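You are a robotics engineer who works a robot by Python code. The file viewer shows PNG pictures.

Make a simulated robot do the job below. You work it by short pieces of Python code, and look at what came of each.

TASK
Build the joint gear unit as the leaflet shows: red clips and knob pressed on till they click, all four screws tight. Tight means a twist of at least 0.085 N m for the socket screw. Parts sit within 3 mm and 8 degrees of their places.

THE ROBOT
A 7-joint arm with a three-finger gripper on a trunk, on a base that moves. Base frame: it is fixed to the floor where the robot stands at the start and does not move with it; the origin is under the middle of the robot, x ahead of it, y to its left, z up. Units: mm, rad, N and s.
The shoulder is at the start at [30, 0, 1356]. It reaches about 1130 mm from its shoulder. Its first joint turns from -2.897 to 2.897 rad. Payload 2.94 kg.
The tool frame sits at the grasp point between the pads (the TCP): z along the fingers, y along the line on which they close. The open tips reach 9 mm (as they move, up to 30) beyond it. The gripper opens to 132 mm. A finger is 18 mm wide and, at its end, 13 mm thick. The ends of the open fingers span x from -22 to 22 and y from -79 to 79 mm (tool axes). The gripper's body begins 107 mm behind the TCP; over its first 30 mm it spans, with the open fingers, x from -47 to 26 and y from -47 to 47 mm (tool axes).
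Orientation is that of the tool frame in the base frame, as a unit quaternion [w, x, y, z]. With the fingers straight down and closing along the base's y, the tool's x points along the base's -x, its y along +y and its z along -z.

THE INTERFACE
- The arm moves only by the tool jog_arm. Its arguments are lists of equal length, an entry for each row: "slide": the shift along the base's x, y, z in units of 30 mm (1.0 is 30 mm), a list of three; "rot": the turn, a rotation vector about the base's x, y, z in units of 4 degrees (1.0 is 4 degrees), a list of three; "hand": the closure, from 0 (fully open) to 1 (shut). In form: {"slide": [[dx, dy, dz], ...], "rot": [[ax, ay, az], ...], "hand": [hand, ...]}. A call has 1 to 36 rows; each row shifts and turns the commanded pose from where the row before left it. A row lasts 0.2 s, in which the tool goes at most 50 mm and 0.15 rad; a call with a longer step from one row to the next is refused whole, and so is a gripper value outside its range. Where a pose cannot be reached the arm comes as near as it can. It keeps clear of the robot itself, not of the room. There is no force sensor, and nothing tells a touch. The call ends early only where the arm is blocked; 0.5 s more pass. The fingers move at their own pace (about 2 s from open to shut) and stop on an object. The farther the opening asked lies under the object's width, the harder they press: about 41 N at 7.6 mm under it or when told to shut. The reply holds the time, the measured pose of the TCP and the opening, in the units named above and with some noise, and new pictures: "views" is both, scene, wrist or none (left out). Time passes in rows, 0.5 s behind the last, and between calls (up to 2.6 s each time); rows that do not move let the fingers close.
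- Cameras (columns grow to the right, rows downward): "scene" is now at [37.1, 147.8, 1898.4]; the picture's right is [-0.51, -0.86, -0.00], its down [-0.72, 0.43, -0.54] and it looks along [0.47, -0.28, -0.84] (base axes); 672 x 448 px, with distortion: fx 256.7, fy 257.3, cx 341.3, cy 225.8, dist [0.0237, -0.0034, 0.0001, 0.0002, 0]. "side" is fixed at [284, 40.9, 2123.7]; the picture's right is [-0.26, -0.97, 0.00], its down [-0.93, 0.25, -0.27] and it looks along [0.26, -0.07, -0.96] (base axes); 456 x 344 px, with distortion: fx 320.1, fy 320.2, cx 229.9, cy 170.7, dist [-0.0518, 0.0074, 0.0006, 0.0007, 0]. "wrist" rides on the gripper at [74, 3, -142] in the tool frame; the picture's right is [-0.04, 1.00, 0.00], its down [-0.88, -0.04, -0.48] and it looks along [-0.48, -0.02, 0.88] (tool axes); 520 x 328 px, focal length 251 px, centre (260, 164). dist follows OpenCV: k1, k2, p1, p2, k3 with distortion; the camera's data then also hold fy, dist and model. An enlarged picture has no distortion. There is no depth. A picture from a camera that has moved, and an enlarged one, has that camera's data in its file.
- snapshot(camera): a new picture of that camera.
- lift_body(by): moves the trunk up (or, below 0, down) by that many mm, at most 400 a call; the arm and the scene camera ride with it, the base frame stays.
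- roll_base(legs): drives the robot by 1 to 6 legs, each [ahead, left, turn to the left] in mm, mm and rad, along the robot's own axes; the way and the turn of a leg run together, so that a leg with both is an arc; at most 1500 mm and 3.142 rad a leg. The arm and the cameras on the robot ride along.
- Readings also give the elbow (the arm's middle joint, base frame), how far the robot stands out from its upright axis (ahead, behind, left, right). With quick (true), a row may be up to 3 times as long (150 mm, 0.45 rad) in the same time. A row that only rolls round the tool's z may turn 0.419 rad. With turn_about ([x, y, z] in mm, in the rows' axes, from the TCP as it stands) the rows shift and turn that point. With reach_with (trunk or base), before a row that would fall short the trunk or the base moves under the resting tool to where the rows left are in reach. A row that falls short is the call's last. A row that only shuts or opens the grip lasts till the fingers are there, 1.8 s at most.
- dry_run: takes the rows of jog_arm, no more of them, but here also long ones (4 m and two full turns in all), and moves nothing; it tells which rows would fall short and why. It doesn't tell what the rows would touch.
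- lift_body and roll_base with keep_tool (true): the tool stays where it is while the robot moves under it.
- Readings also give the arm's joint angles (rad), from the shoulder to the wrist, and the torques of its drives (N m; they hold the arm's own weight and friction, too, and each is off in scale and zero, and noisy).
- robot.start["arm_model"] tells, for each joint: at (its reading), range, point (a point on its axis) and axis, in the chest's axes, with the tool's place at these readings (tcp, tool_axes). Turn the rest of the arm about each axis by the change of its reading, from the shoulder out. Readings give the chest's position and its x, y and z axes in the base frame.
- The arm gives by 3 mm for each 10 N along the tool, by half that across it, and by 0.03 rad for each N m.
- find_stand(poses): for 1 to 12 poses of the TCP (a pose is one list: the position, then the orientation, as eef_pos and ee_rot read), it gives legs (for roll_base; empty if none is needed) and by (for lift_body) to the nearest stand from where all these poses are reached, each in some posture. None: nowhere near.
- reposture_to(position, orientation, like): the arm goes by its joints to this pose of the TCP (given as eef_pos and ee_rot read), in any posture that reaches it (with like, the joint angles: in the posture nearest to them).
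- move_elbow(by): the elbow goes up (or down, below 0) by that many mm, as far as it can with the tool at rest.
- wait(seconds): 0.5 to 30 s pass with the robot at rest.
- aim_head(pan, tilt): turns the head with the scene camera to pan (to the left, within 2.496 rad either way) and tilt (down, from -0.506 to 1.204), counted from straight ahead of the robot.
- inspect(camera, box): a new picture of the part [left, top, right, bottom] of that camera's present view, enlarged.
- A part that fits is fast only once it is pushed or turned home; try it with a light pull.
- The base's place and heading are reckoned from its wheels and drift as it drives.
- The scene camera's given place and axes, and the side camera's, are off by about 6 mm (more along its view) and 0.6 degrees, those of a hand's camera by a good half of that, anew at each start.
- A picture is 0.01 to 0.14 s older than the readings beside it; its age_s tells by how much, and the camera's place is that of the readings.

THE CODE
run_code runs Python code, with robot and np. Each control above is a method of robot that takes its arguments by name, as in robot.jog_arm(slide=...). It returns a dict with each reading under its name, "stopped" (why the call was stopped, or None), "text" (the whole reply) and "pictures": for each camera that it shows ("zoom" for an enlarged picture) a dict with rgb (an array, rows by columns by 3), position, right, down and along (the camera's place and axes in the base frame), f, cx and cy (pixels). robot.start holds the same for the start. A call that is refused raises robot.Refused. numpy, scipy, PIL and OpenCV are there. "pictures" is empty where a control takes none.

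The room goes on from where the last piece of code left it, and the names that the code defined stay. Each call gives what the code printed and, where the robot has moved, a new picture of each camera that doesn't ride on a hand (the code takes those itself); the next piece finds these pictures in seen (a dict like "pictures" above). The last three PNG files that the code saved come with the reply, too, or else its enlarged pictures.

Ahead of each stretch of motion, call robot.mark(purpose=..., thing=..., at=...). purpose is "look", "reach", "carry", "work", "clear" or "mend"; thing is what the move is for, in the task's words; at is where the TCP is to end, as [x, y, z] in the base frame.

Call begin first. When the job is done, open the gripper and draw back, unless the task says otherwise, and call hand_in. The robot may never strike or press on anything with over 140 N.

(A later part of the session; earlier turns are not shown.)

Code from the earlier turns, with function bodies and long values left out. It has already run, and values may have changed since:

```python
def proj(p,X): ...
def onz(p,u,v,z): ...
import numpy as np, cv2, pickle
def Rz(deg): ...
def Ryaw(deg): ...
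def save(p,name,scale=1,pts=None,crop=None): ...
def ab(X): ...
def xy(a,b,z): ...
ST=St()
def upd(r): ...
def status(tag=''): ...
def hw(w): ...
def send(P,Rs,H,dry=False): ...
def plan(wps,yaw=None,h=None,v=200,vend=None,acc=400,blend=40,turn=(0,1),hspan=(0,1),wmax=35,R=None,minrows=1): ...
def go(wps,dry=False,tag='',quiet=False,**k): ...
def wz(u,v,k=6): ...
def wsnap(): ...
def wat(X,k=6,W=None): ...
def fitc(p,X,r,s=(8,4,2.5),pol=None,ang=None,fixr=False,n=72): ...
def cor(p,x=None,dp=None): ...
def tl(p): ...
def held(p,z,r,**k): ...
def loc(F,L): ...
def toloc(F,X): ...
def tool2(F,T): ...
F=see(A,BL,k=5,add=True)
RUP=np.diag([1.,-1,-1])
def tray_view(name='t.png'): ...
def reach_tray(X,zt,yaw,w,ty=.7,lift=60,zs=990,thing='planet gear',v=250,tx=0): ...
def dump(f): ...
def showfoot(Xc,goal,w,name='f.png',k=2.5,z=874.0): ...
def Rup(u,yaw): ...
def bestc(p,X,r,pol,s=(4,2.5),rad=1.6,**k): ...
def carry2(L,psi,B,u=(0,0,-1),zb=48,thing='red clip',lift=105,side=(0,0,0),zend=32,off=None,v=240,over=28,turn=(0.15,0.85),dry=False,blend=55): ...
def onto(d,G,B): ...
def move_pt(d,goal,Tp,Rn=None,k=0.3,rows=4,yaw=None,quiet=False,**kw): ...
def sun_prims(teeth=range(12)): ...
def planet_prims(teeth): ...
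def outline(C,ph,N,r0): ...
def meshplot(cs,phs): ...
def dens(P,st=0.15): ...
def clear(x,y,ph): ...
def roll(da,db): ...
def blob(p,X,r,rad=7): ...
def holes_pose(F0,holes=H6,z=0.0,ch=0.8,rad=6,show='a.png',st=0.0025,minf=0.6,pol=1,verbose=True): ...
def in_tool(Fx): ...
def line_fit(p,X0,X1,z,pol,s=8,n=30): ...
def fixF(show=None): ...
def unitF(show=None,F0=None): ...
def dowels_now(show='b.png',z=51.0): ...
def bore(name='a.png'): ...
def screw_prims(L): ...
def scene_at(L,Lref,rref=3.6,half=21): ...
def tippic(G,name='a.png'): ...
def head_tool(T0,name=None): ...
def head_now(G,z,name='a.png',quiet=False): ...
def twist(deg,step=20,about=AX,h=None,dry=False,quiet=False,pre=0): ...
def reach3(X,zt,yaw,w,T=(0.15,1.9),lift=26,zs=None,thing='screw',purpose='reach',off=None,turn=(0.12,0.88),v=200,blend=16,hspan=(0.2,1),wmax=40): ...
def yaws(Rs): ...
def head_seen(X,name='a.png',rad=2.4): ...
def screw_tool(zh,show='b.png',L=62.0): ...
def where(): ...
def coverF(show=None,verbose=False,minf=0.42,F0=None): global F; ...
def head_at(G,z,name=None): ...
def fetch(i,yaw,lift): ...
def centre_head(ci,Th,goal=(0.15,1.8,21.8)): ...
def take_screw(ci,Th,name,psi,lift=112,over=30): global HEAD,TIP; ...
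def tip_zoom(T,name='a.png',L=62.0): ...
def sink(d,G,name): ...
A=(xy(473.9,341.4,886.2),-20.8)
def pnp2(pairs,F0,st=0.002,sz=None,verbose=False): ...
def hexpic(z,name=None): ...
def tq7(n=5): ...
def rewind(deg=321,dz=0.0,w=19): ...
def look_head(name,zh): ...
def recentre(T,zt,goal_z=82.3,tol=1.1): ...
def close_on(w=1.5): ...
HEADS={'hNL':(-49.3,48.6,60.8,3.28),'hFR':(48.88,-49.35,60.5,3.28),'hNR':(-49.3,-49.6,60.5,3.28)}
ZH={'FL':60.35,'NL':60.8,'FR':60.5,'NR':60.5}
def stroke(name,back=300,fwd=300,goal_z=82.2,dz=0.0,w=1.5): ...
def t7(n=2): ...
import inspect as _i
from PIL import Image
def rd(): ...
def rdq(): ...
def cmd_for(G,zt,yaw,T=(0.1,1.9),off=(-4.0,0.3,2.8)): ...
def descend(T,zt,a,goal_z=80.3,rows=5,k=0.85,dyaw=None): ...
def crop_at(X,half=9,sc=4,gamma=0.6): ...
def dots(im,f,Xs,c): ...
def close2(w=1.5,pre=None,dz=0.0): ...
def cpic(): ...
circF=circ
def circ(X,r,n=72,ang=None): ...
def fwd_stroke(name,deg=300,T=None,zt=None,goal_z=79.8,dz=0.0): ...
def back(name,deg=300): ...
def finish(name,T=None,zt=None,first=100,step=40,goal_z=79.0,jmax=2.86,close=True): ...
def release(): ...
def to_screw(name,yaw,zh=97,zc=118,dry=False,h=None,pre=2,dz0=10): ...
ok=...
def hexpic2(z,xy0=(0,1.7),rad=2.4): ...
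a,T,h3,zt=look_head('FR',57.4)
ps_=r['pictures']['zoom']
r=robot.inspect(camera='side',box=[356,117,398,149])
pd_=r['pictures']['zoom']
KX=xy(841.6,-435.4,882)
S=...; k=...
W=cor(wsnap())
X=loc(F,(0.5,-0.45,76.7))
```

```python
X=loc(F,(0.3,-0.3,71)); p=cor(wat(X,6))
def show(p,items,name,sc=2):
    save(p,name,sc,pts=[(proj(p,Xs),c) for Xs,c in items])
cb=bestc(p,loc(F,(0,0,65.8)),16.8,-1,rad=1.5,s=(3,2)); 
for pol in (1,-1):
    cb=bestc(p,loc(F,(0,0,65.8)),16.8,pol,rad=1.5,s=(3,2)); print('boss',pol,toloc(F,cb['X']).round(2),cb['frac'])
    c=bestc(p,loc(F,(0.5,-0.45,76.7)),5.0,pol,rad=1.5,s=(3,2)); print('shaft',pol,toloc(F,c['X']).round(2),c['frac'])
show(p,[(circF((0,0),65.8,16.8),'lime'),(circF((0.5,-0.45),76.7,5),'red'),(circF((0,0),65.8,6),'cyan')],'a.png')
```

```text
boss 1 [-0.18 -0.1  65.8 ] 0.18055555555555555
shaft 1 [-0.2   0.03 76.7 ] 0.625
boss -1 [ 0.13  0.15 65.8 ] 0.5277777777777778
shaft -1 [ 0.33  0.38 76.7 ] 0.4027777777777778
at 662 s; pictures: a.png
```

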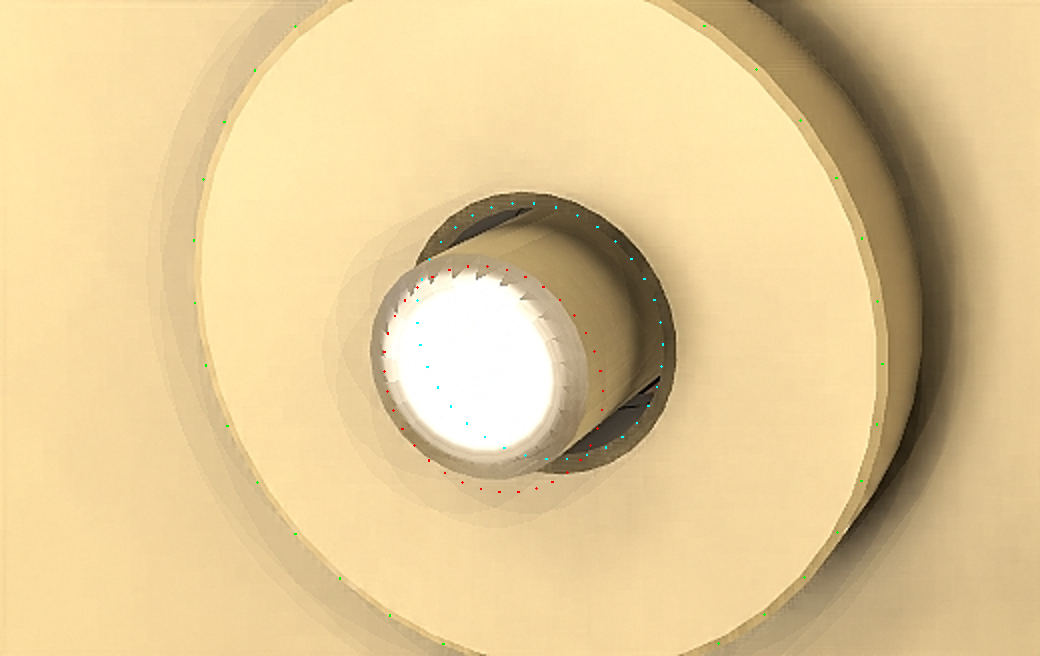

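```python
KX0=xy(841.4,-434.0,0)
ok=reach_tray(KX0,931,-57.6,45,ty=0.2,lift=55,zs=1005,thing='knob',v=280)
if ok:
    W=cor(wsnap()); save(W,'a.png',2)
    p=cor(wat(np.r_[KX0[:2],878],3)); save(p,'c.png',2)
```

```text
Traceback (most recent call last):
  File "code279", line 2, in <module>
    ok=reach_tray(KX0,931,-57.6,45,ty=0.2,lift=55,zs=1005,thing='knob',v=280)
  File "code92", line 10, in reach_tray
    send(P,Rs,H); ST.yaw=y; status(); return True
    ~~~~^^^^^^^^
Refused: row 8 steps farther than a row can; nothing moved
at 662 s; pictures: scene, side
```

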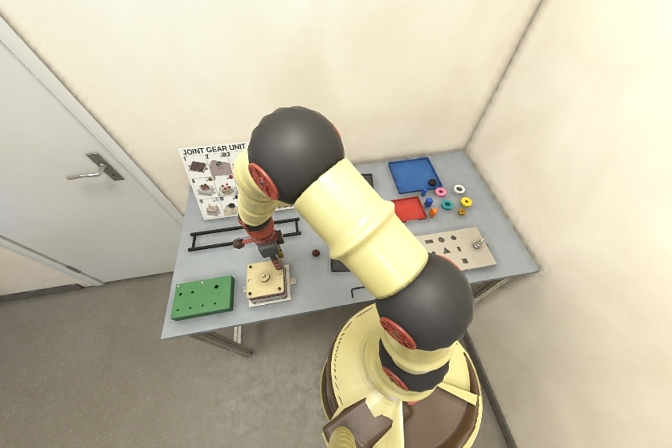

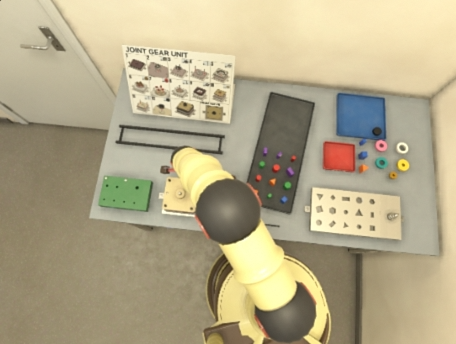

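```python
print(ST.C,ST.yaw)
ok=reach_tray(KX0,931,-57.6,45,ty=0.2,lift=55,zs=1005,thing='knob',v=235)
if ok:
    W=cor(wsnap()); save(W,'a.png',2)
    p=cor(wat(np.r_[KX0[:2],878],3)); save(p,'c.png',2)
```

```text
[591.3   90.66 964.8 ] -103
 t=668.4 p=[ 637.5 -700.4  930.6] err=[-0.73 -0.3   2.8 ] yaw=-57.74 (cmd -57.60) tilt=[-0.1   0.06] w=44.8 tq=[-0.74, -44.94, -28.29, -12.82, 0.11, 0.15, -0.29] q=[0.888, 1.129, 0.229, 0.688, -0.002, 1.091, 0.112] trunk=-320.0
at 668 s; pictures: scene, side, a.png, c.png
```

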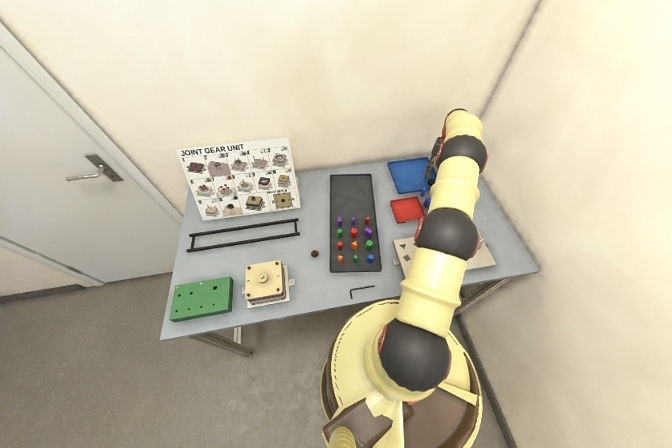

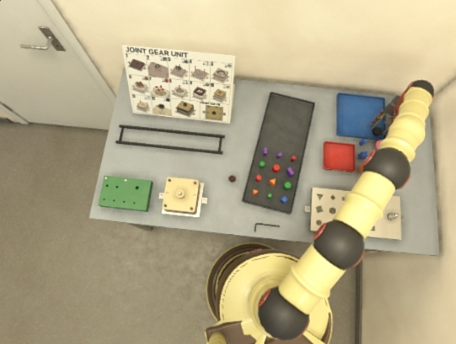

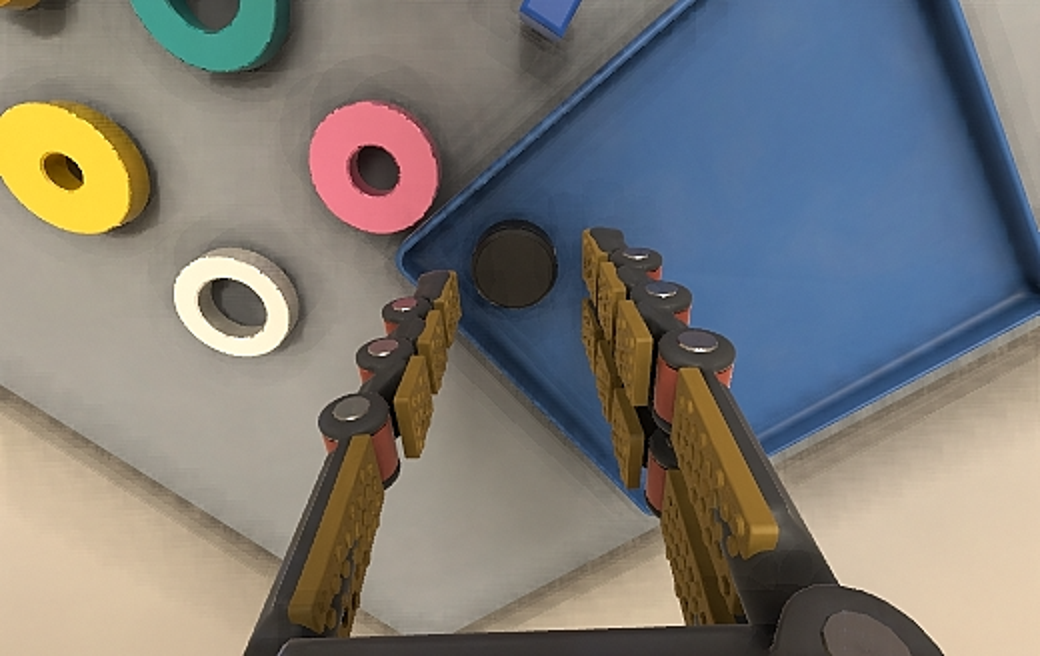

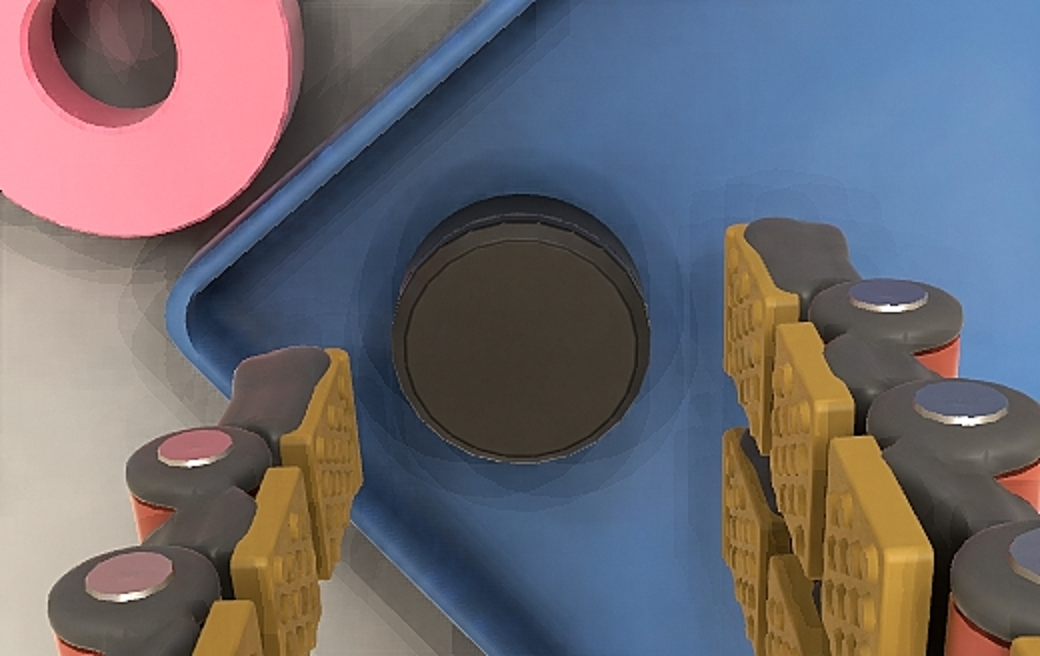

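```python
p=cor(wat(np.r_[KX0[:2],878],5))
res={}
for nm,z,r_,pol in [('outer',880,18,1),('outer-',880,18,-1),('inner',882,16,1),('inner-',882,16,-1)]:
    c=bestc(p,np.r_[KX0[:2],z],r_,pol,rad=3,s=(4,2.5))
    c2=fitc(p,c['X'],r_,s=(2.5,),pol=pol)
    print(nm,c['X'].round(2),round(c['frac'],2),c2['X'].round(2),round(c2['r'],2),round(c2['frac'],2)); res[nm]=c2
Pt,Rt=p['P'],p['Rt']
for nm in res: print(nm,(Rt.T@(res[nm]['X']-Pt)).round(2))
save(p,'c.png',2,pts=[(proj(p,circ(res['outer']['X'],res['outer']['r'])),'lime'),(proj(p,circ(res['inner']['X'],res['inner']['r'])),'red')])
showfoot(res['outer']['X'],(0,0.2),45,z=874.5)
```

```text
outer [ 635.23 -702.21  880.  ] 0.6 [ 635.23 -702.21  880.  ] 17.99 0.61
outer- [ 635.55 -702.48  880.  ] 0.44 [ 635.56 -702.41  880.  ] 18.07 0.5
inner [ 635.57 -702.57  882.  ] 1.0 [ 635.57 -702.57  882.  ] 16.0 1.0
inner- [ 635.05 -702.41  882.  ] 0.42 [ 635.22 -702.32  882.  ] 15.9 0.5
outer [-0.67 -2.3  50.93]
outer- [-1.01 -2.13 50.92]
inner [-1.16 -2.22 48.92]
inner- [-0.76 -2.38 48.93]
at 668 s; pictures: c.png, f.png
```

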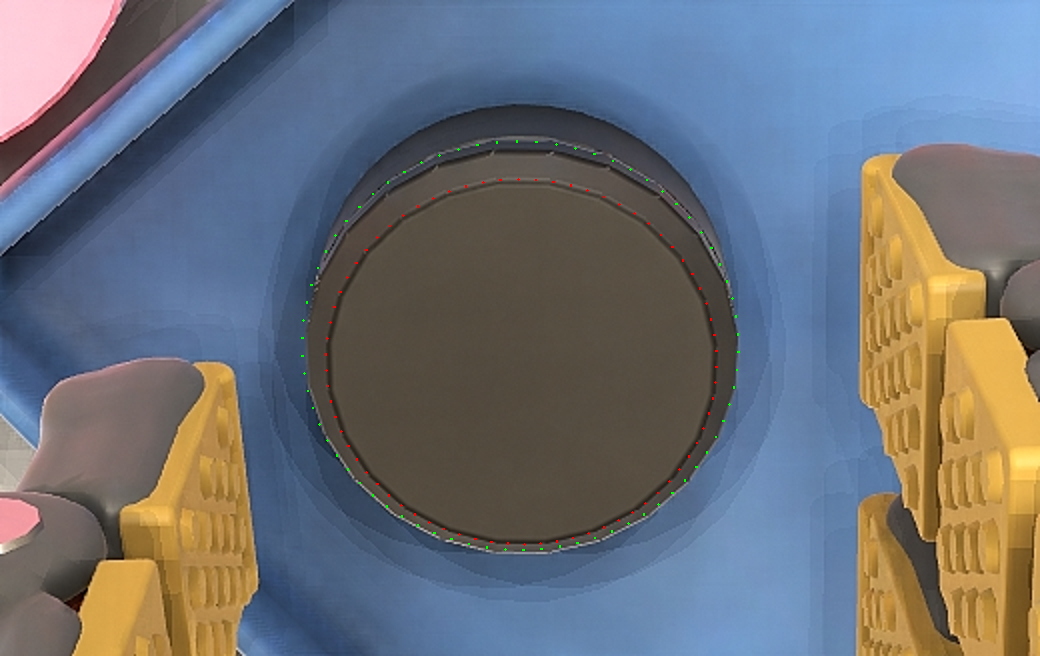

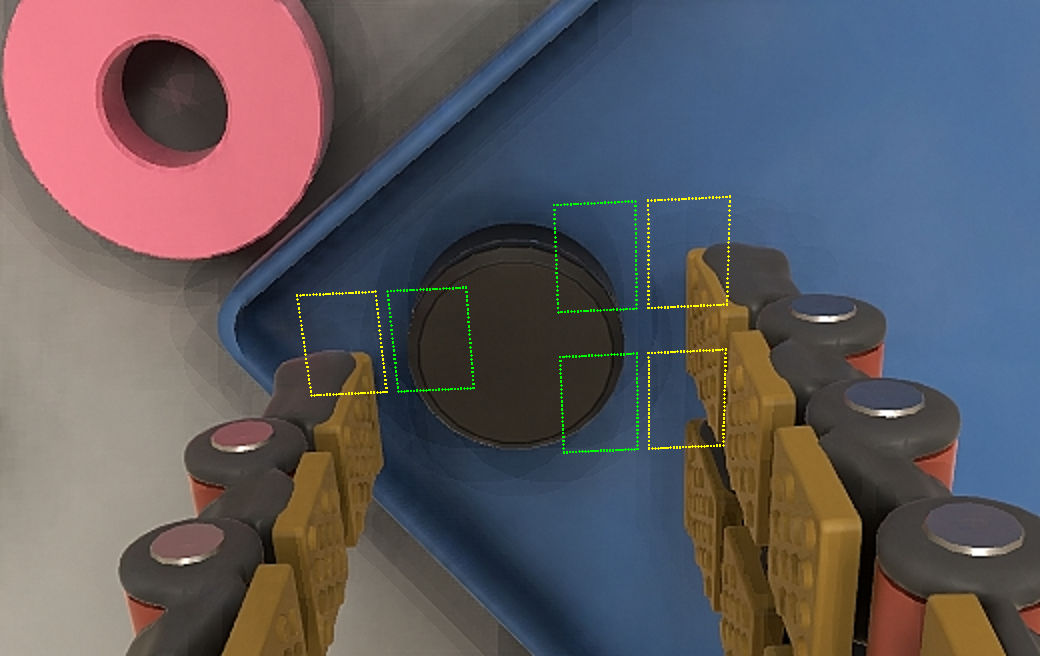

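```python
Tk=np.array([-1.16,-2.22,48.92]); goal=np.array([0.1,0.2,13.0])
yn=-60.5
Cn=ST.C+ST.CR@Tk-Ryaw(yn)@goal
mid=np.r_[Cn[:2],ST.C[2]-12]
robot.mark(purpose='reach',thing='knob',at=[float(x) for x in Cn+np.array([-0.7,-0.3,2.8])])
go([mid,Cn],yaw=yn,v=45,blend=8,turn=(0,0.5),minrows=7)
def knob_in_tool(z0,show=None,xy0=(0,0.2)):
    W_=tl(wsnap())
    p=tl(wz(*proj(W_,np.array([xy0[0],xy0[1],z0]))[0],4)); q=dict(p)
    for key in ('position','right','down','along'): q[key]=RUP@p[key]
    c=bestc(q,RUP@np.array([xy0[0],xy0[1],z0]),16,1,rad=3,s=(4,2.5))
    c2=fitc(q,c['X'],16,s=(2.5,),pol=1)
    # rescale along the ray so that the radius is 16
    X=q['position']+(c2['X']-q['position'])*16/c2['r']
    if show: save(q,show,2,pts=[(proj(q,circ(c2['X'],c2['r'])),'red')])
    print('knob fixed z',(RUP@c['X']).round(2),'frac %.2f r %.2f'%(c2['frac'],c2['r']),'by radius',(RUP@X).round(2))
    return RUP@c['X'],RUP@X
knob_in_tool(13,'c.png')
save(wsnap(),'a.png',2)
```

```text
t=670.1 p=[ 633.6 -702.5  893.9] err=[-3.25 -0.05  2.02] yaw=-60.41 (cmd -60.50) tilt=[-0.04  0.16] w=44.8 tq=[-1.35, -46.77, -27.83, -12.4, 0.1, 0.07, -0.29] q=[0.894, 1.189, 0.227, 0.658, 0.0, 1.065, 0.152] trunk=-320.0
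knob fixed z [-1.03  1.72 13.  ] frac 1.00 r 16.07 by radius [-0.69  1.72 12.31]
at 670 s; pictures: scene, side, c.png, a.png
```

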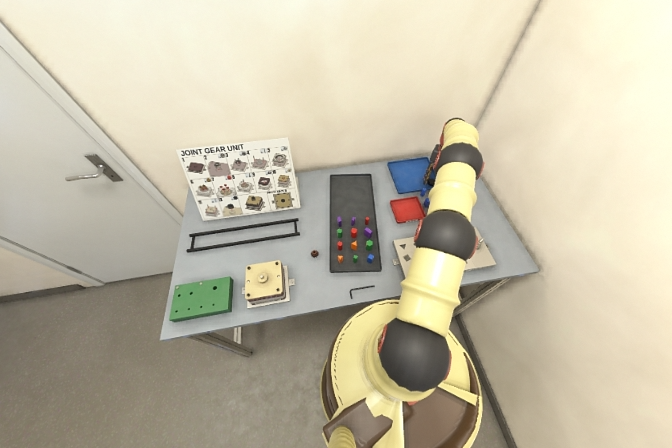

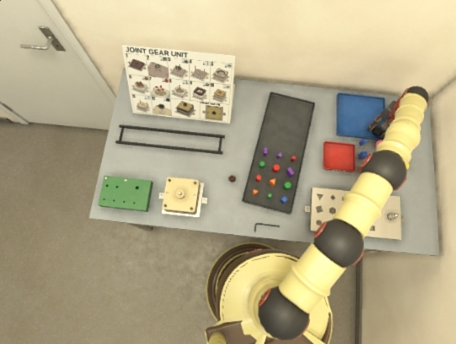

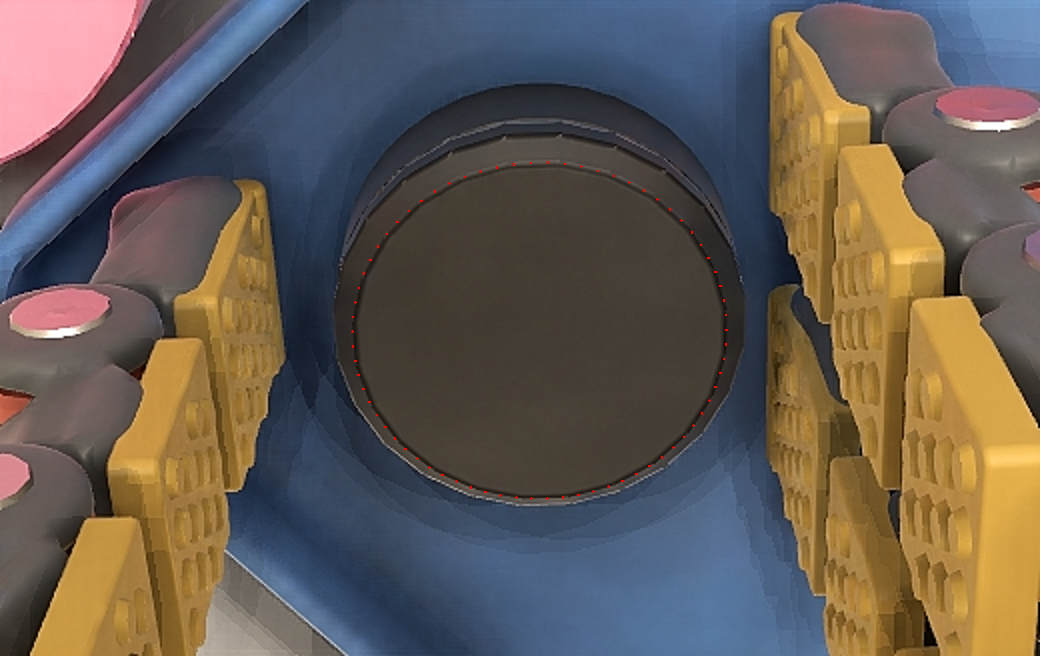

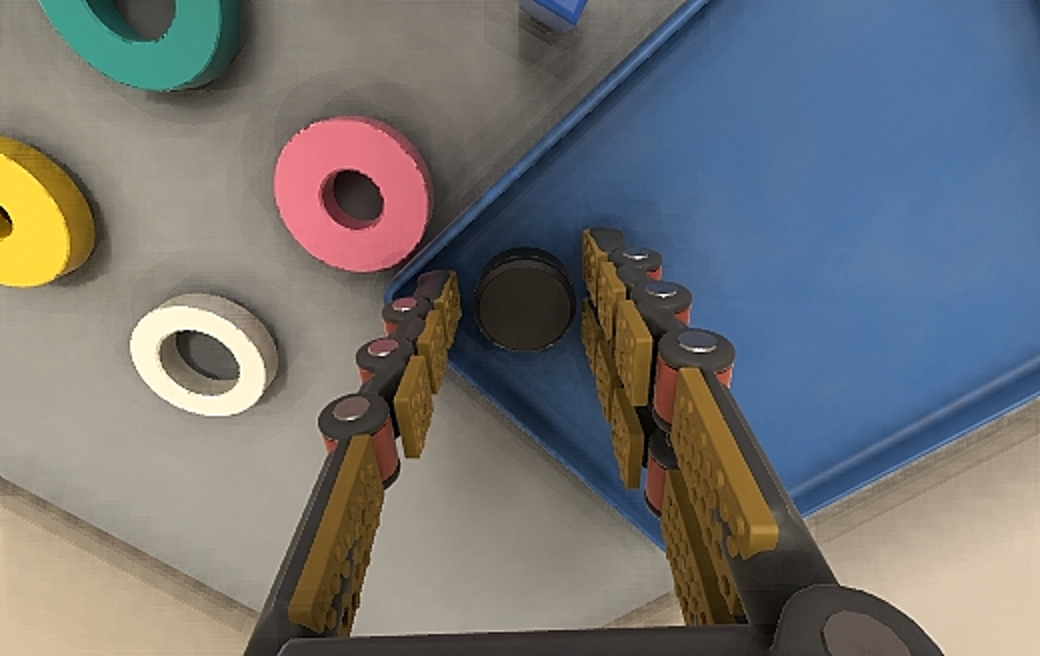

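```python
r=robot.jog_arm(slide=[[0,0,0]],rot=[[0,0,0]],hand=[float(hw(27))]); upd(r); ST.H=hw(27); status('closed')
Tf,Tr=knob_in_tool(12.5,'c.png')
save(wsnap(),'a.png',2)
```

```text
closed t=671.6 p=[ 633.7 -702.8  894. ] err=[-3.15 -0.35  2.12] yaw=-60.41 (cmd -60.50) tilt=[0. 0.] w=35.2 tq=[-1.74, -45.03, -26.98, -11.59, 0.18, 0.16, -0.26] q=[0.894, 1.189, 0.229, 0.658, 0.002, 1.063, 0.15] trunk=-320.0
knob fixed z [-0.42  0.69 12.5 ] frac 0.93 r 16.00 by radius [-0.4   0.69 12.46]
at 672 s; pictures: scene, side, c.png, a.png
```

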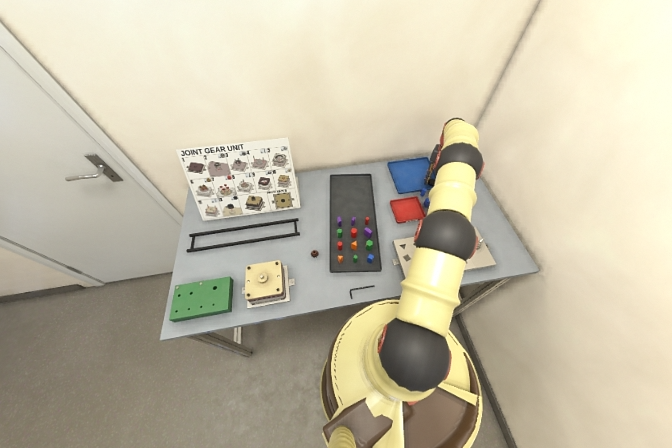

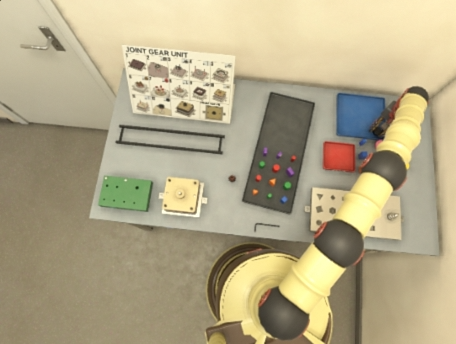

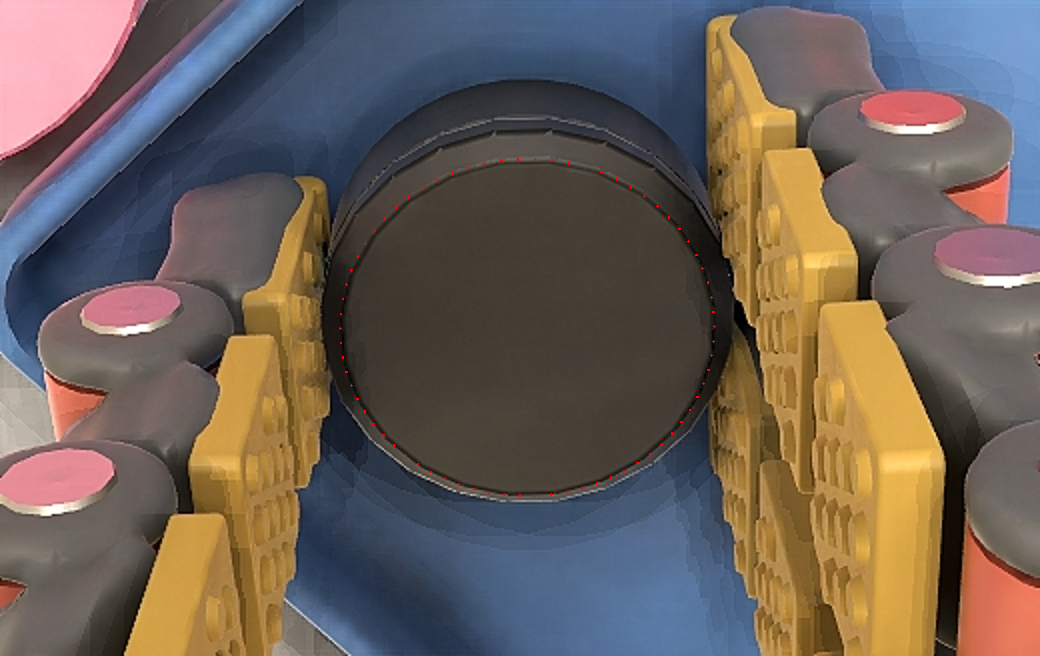

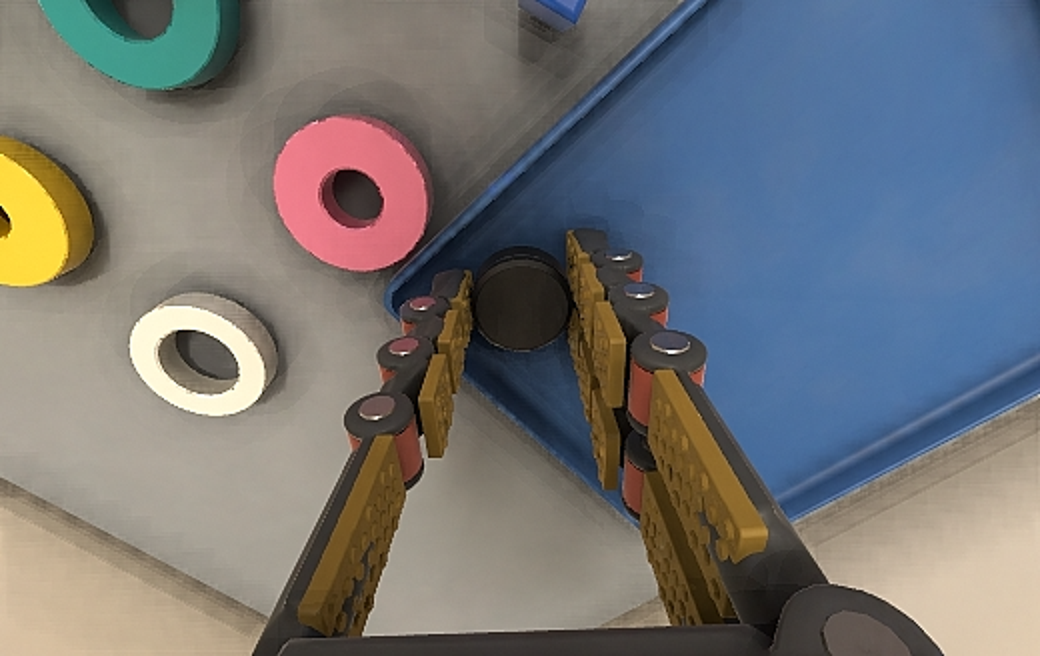

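```python
KB=np.array([-0.4,0.69,28.7])   # bottom centre of the knob in the tool frame
yk=-50.0
Cn=cmd_for((-0.2,0.0),90+28.7,yk,T=KB[:2],off=(-1.8,0.6,2.6))
wps=[np.r_[ST.C[:2],1000],np.r_[Cn[:2],1030],Cn]
P,Rs,H,yy=plan(wps,yaw=yk,R=Ryaw(yk),v=235,acc=200,blend=45,turn=(0.15,0.8))
print(len(P)); send(P,Rs,H,dry=True)
robot.mark(purpose='carry',thing='knob',at=[float(x) for x in loc(A,(0,0,95))])
send(P,Rs,H); ST.yaw=yy; status()
Tf,Tr=knob_in_tool(12.5,'c.png')
coverF(); save(wsnap(),'a.png',2)
print('shaft top in tool',None, 'knob bottom in plate',tool2(F,KB).round(2))
```

```text
27
every row is in reach
 t=678.2 p=[ 563.9  152.2 1005.9] err=[-0.73 -0.79  3.6 ] yaw=-49.80 (cmd -50.00) tilt=[-0.3  -0.11] w=35.2 tq=[-1.4, -25.82, -22.11, -7.92, -0.06, 0.06, -0.2] q=[-0.452, 0.141, 0.665, 1.751, -0.01, 0.579, 1.321] trunk=-320.0
knob fixed z [-0.41  0.71 12.5 ] frac 0.74 r 16.02 by radius [-0.35  0.73 12.34]
frame [472.84 340.6  885.71] -20.82 ['dL', 'hFL', 'hNR', 'hNL', 'hFR'] off [ 0.34 -0.92  4.37]
shaft top in tool None knob bottom in plate [ 2.44  0.33 91.77]
at 678 s; pictures: scene, side, c.png, a.png
```

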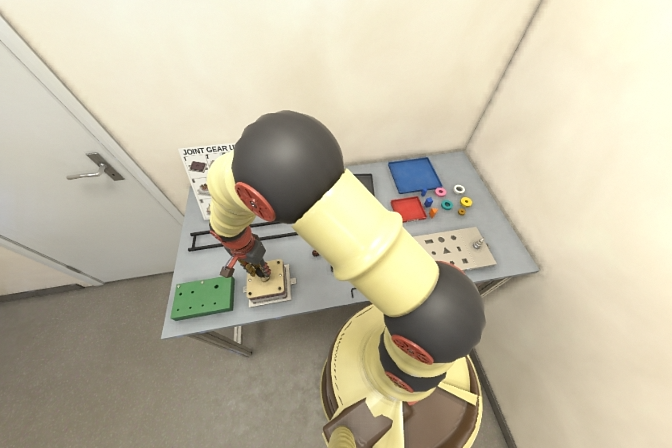

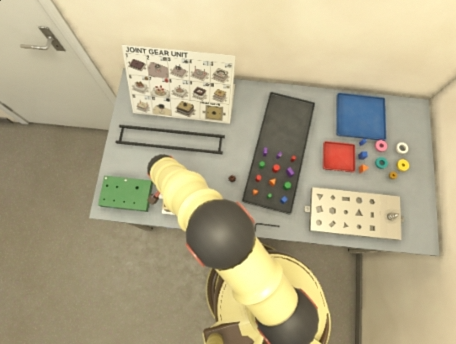

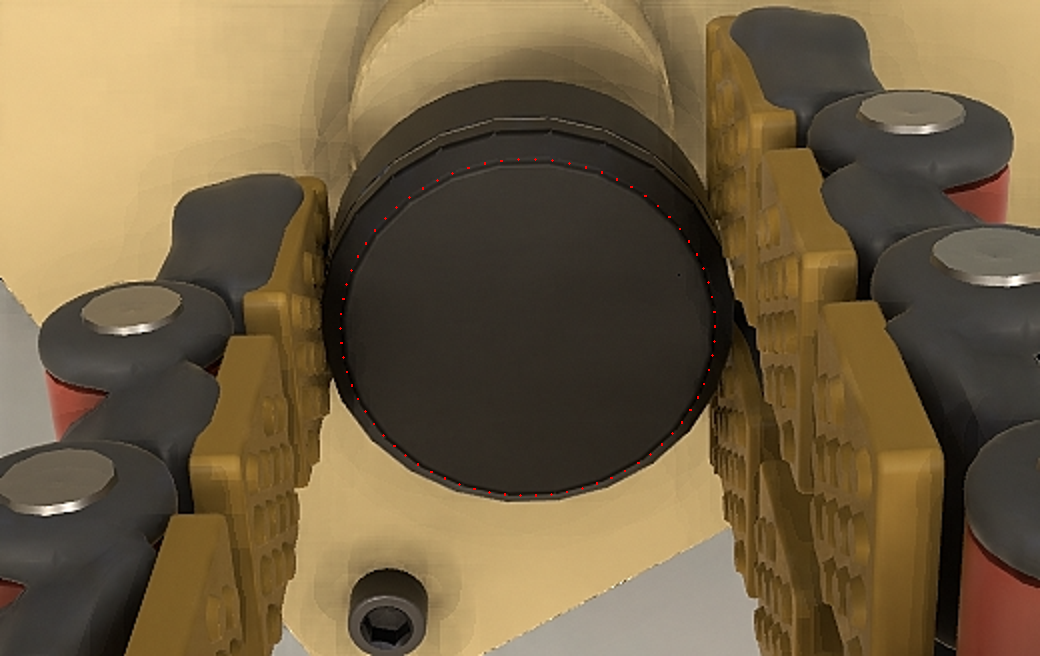

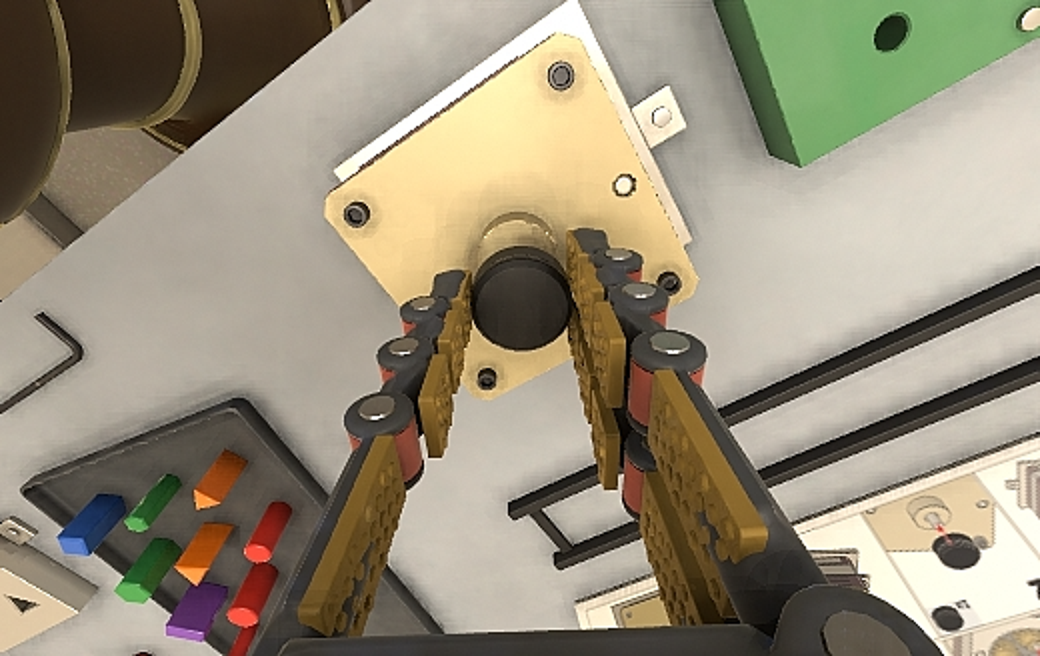

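```python
def boss_fit(name=None):
    X=loc(F,(0,0,65.8)); p=cor(wat(X+ST.CR@np.array([8,0,0]),5))
    cam=p['position']-X; a0=np.degrees(np.arctan2(cam[1],cam[0])); ang=a0+np.linspace(-80,80,41)
    best=None
    for pol in (1,-1):
        c=fitc(p,X,16.8,s=(5,3),pol=pol,ang=ang,fixr=True)
        if c is not None: print('  boss',pol,toloc(F,c['X']).round(2),round(c['frac'],2))
    if name: save(p,name,2,pts=[(proj(p,circF((0,0),65.8,16.8,72)),'lime'),(proj(p,circF((0,0),52,16.8,72)),'red')])
boss_fit('b.png')
def to_plate(goal,k=1.0,rows=4):
    B=tool2(F,KB); e=np.array(goal)-B; d=Rz(F[1])@np.array([k*e[0],k*e[1],e[2]])
    go([ST.C+d],R=ST.CR,minrows=rows,v=40)
    coverF(); B=tool2(F,KB); print('knob bottom',B.round(2)); return B
B=to_plate((-0.2,0.0,80.7),k=0.9)
boss_fit('c.png')
```

```text
boss 1 [ 0.44 -0.41 65.8 ] 0.44
  boss -1 [-0.1   0.06 65.8 ] 0.83
 t=679.4 p=[560.  151.8 993.6] err=[-2.3  -1.76  2.37] yaw=-49.80 (cmd -50.00) tilt=[-0.36  0.04] w=35.2 tq=[-1.0, -26.16, -21.95, -8.04, 0.05, -0.06, -0.38] q=[-0.457, 0.152, 0.681, 1.754, -0.01, 0.55, 1.326] trunk=-320.0
frame [472.93 340.23 886.27] -20.79 ['dL', 'hFL', 'hNR', 'hNL', 'hFR'] off [-1.69 -0.36  2.65]
knob bottom [-1.77 -1.03 78.98]
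  boss 1 [ 0.51 -0.37 65.8 ] 0.68
  boss -1 [-0.09 -0.04 65.8 ] 0.39
at 679 s; pictures: scene, side, b.png, c.png
```

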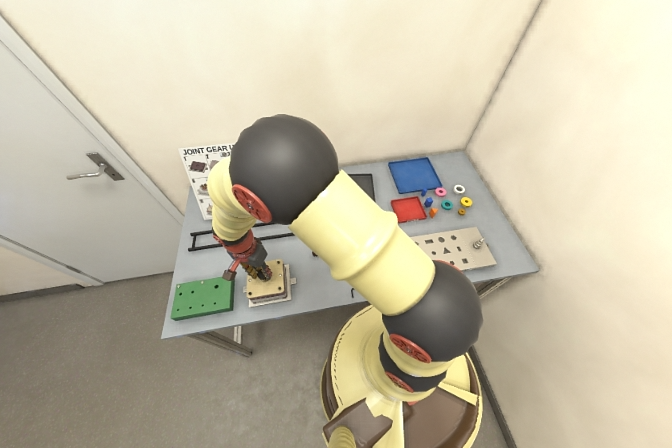

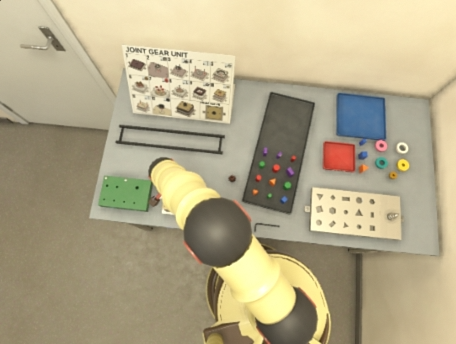

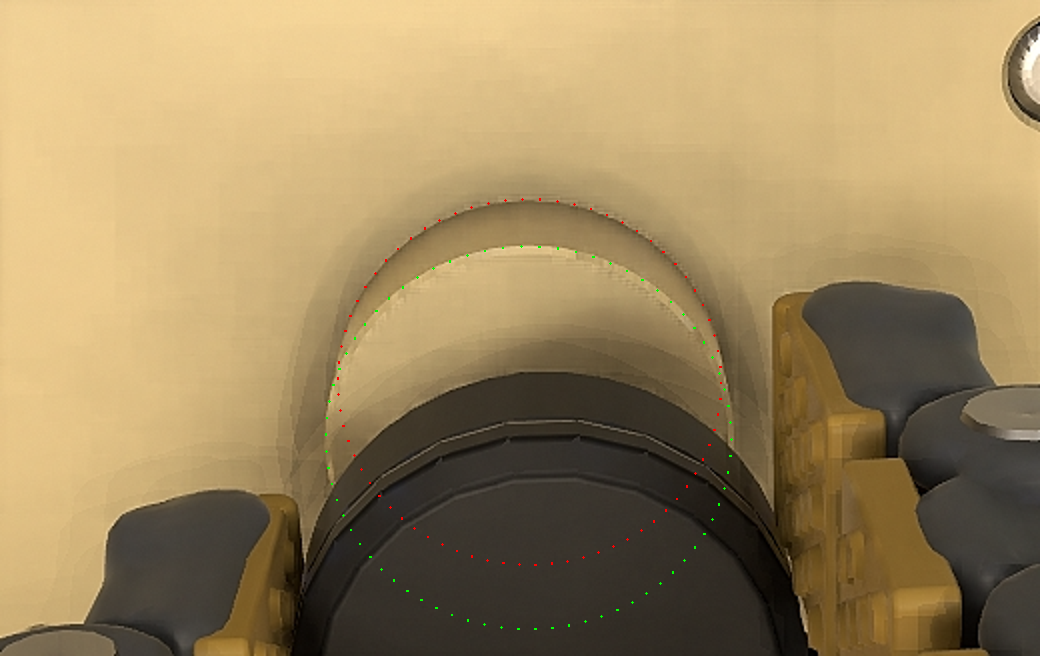

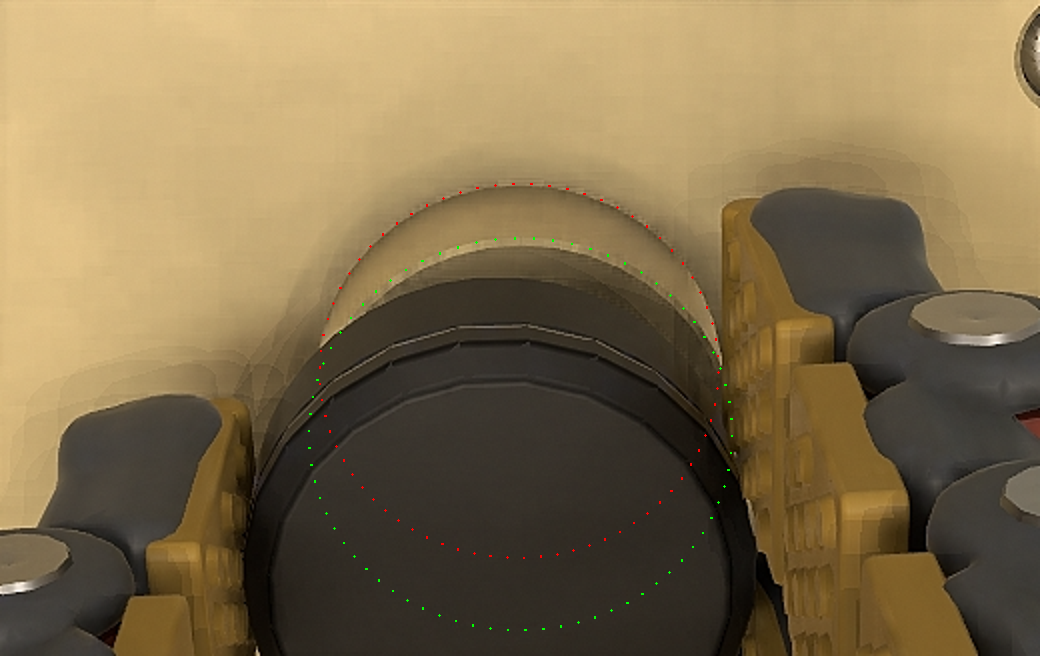

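```python
B=to_plate((-0.25,-0.05,79.2),k=0.6,rows=2)
```

```text
t=680.1 p=[562.3 152.  993.6] err=[-1.07 -1.79  2.14] yaw=-49.80 (cmd -50.00) tilt=[-0.36  0.04] w=35.2 tq=[-0.85, -25.86, -21.66, -7.94, -0.02, -0.1, -0.19] q=[-0.454, 0.155, 0.679, 1.751, -0.01, 0.552, 1.323] trunk=-320.0
frame [473.76 340.76 886.01] -20.78 ['dL', 'hFL', 'hNR', 'hNL', 'hFR'] off [-1.47 -1.02  2.51]
knob bottom [-0.24 -0.72 79.06]
at 680 s; pictures: scene, side, 2623_zoom.png, 2624_zoom.png, 2625_zoom.png
```

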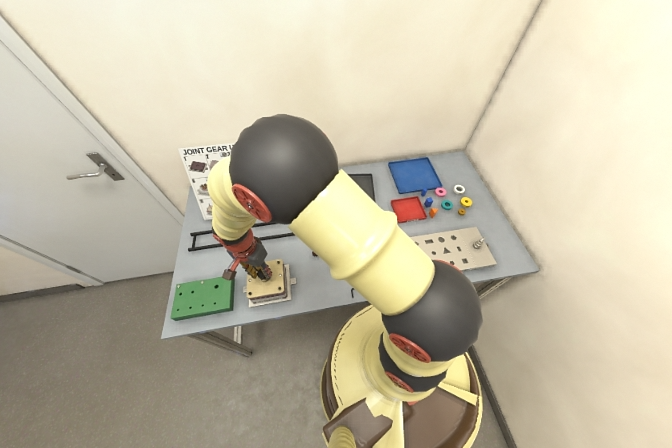

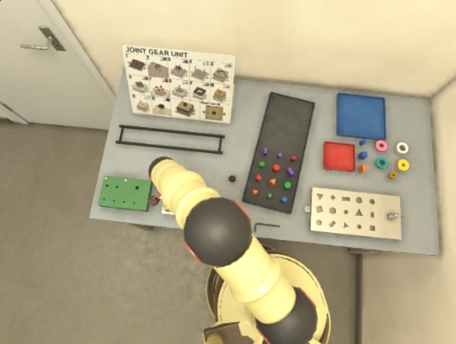

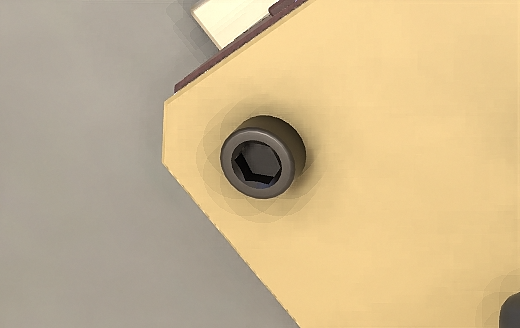

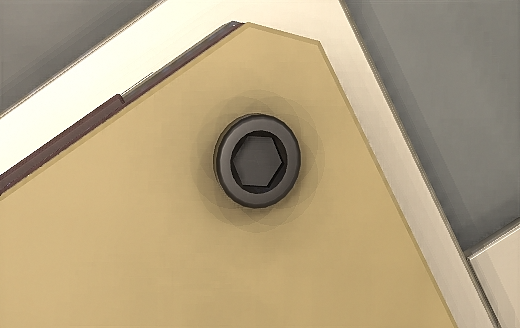

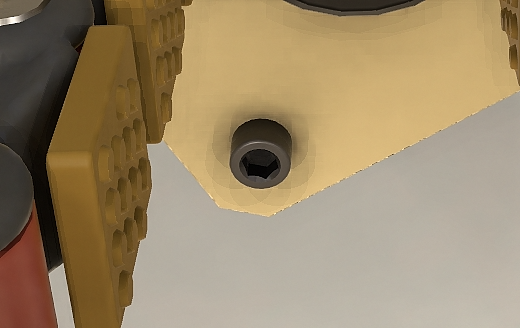

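```python
d=Rz(F[1])@np.array([0,0.5,0])
go([ST.C+d+np.array([0,0,-0.8]),ST.C+d+np.array([0,0,-7.0])],R=ST.CR,minrows=5,v=15,blend=1)
Tf,Tr=knob_in_tool(12.5,'c.png')
coverF(); print('knob bottom',tool2(F,KB).round(2))
```

```text
t=681.3 p=[562.8 153.2 986.9] err=[-0.74 -1.06  2.44] yaw=-49.80 (cmd -50.00) tilt=[-0.35 -0.22] w=35.2 tq=[-1.55, -25.42, -21.14, -8.0, 0.25, 0.05, -0.32] q=[-0.459, 0.164, 0.684, 1.747, -0.012, 0.541, 1.33] trunk=-320.0
knob fixed z [-0.41  0.71 12.5 ] frac 0.79 r 16.00 by radius [-0.39  0.71 12.46]
frame [474.32 340.99 885.5 ] -20.79 ['dL', 'hFL', 'hNR', 'hNL', 'hFR'] off [-1.11  0.61  3.82]
knob bottom [-1.07  1.15 73.38]
at 681 s; pictures: scene, side, c.png
```

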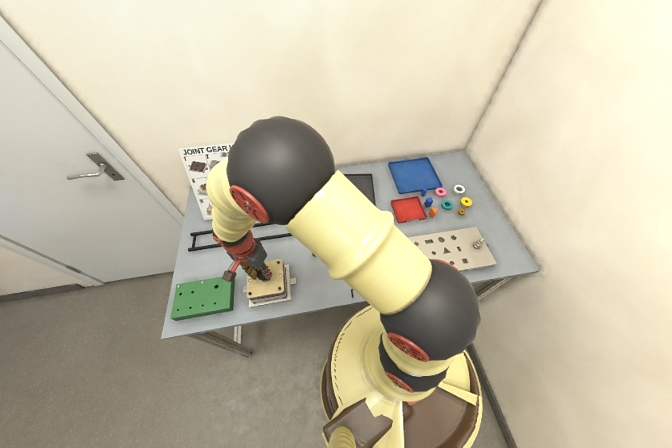

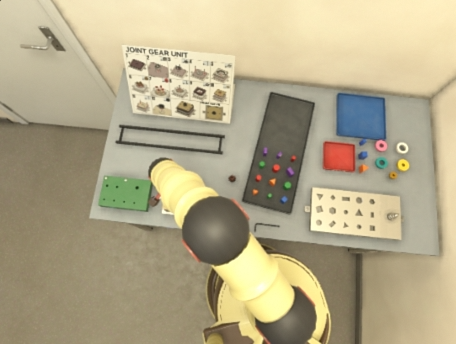

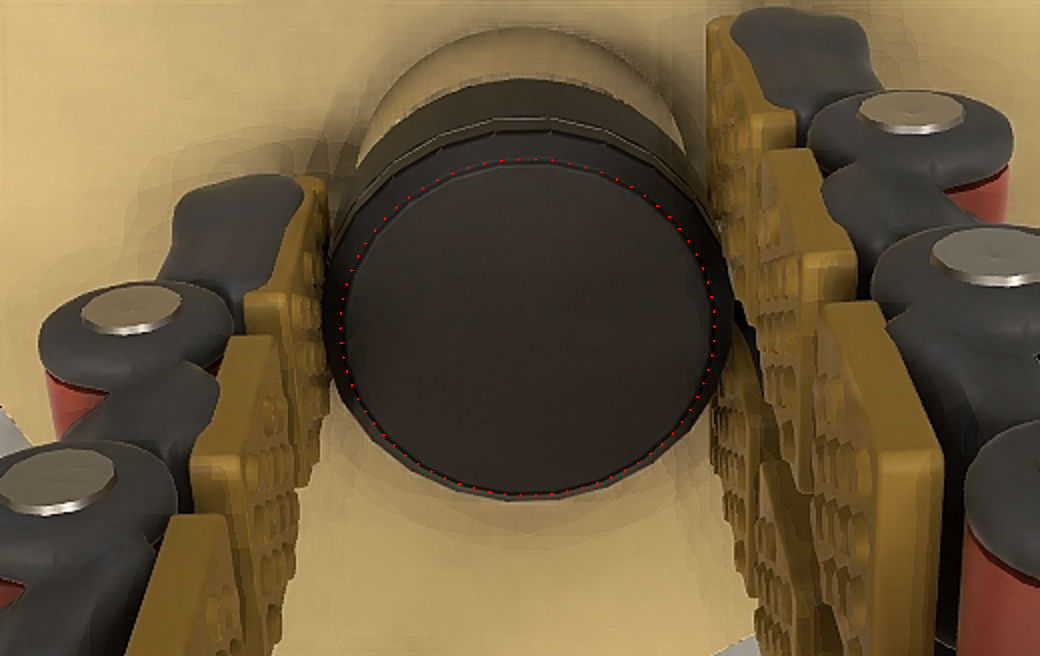

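```python
robot.mark(purpose='work',thing='knob',at=[float(x) for x in loc(A,(0,0,95))])
def press(dz,rows):
    go([ST.C+np.array([0,0,dz])],R=ST.CR,minrows=rows,v=15)
    Tf,Tr=knob_in_tool(12.5,'c.png')
    coverF(); K=np.array([Tr[0],Tr[1],Tr[2]+16.24]); print('knob bottom',tool2(F,K).round(2),'TCP z %.2f'%tool2(F,(0,0,0))[2],'cmd z',ST.C[2].round(1))
press(-9,5)
```

```text
t=682.3 p=[562.7 154.1 981.4] err=[-0.84 -0.16  5.94] yaw=-49.80 (cmd -50.00) tilt=[-0.4  -0.32] w=35.2 tq=[-2.66, -21.38, -18.73, -6.87, 0.33, -0.54, -0.18] q=[-0.461, 0.176, 0.689, 1.738, -0.017, 0.532, 1.335] trunk=-320.0
knob fixed z [-0.41  0.69 12.5 ] frac 0.86 r 16.01 by radius [-0.34  0.7  12.38]
frame [474.04 341.17 885.87] -20.77 ['dL', 'hFL', 'hNR', 'hNL', 'hFR'] off [-0.81  0.1   7.14]
knob bottom [-0.49  1.06 67.78] TCP z 96.40 cmd z 975.5
at 682 s; pictures: scene, side, c.png
```

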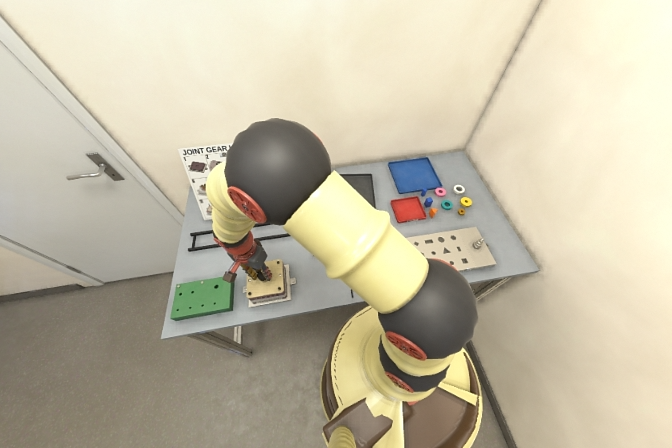

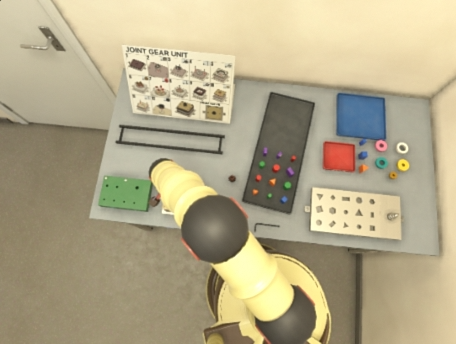

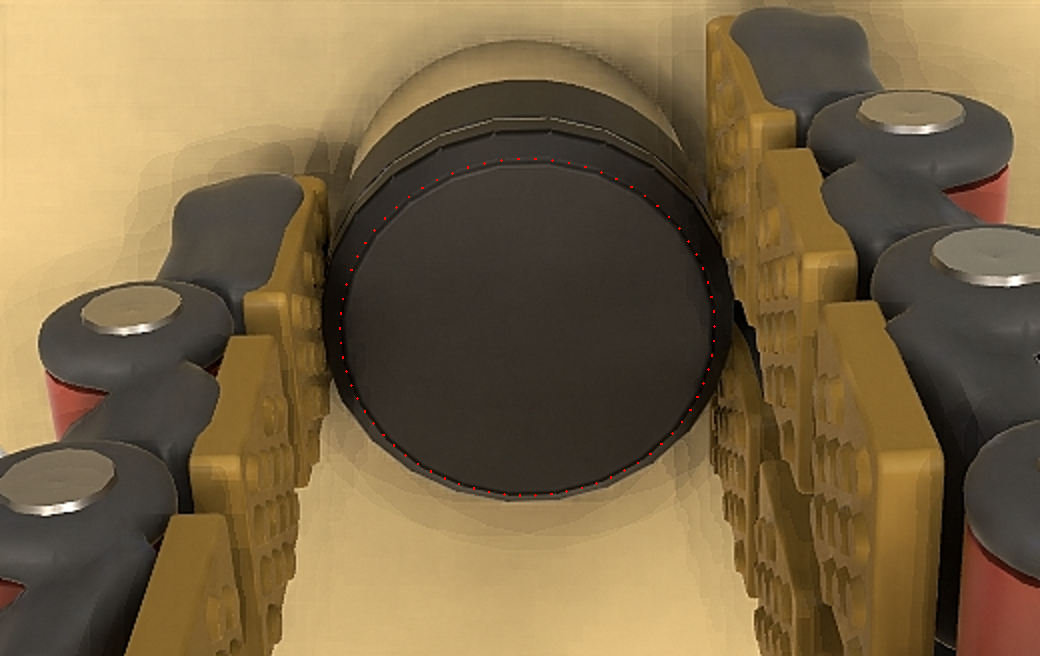

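```python
press(-7.5,4)
```

```text
t=683.4 p=[563.9 153.3 979. ] err=[ 0.36 -0.96 11.04] yaw=-49.80 (cmd -50.00) tilt=[-0.77 -0.02] w=34.8 tq=[-2.6, -13.92, -13.7, -4.84, 0.8, -1.73, -0.35] q=[-0.463, 0.19, 0.688, 1.728, -0.024, 0.538, 1.346] trunk=-320.0
knob fixed z [-1.18  0.82 12.5 ] frac 0.82 r 16.12 by radius [-0.66  0.69 11.38]
frame [474.58 340.96 885.34] -20.77 ['dL', 'hFL', 'hNR', 'hNL', 'hFR'] off [-0.44  0.14 12.88]
knob bottom [-0.02  1.02 67.02] TCP z 94.64 cmd z 968.0
at 683 s; pictures: scene, side, c.png
```

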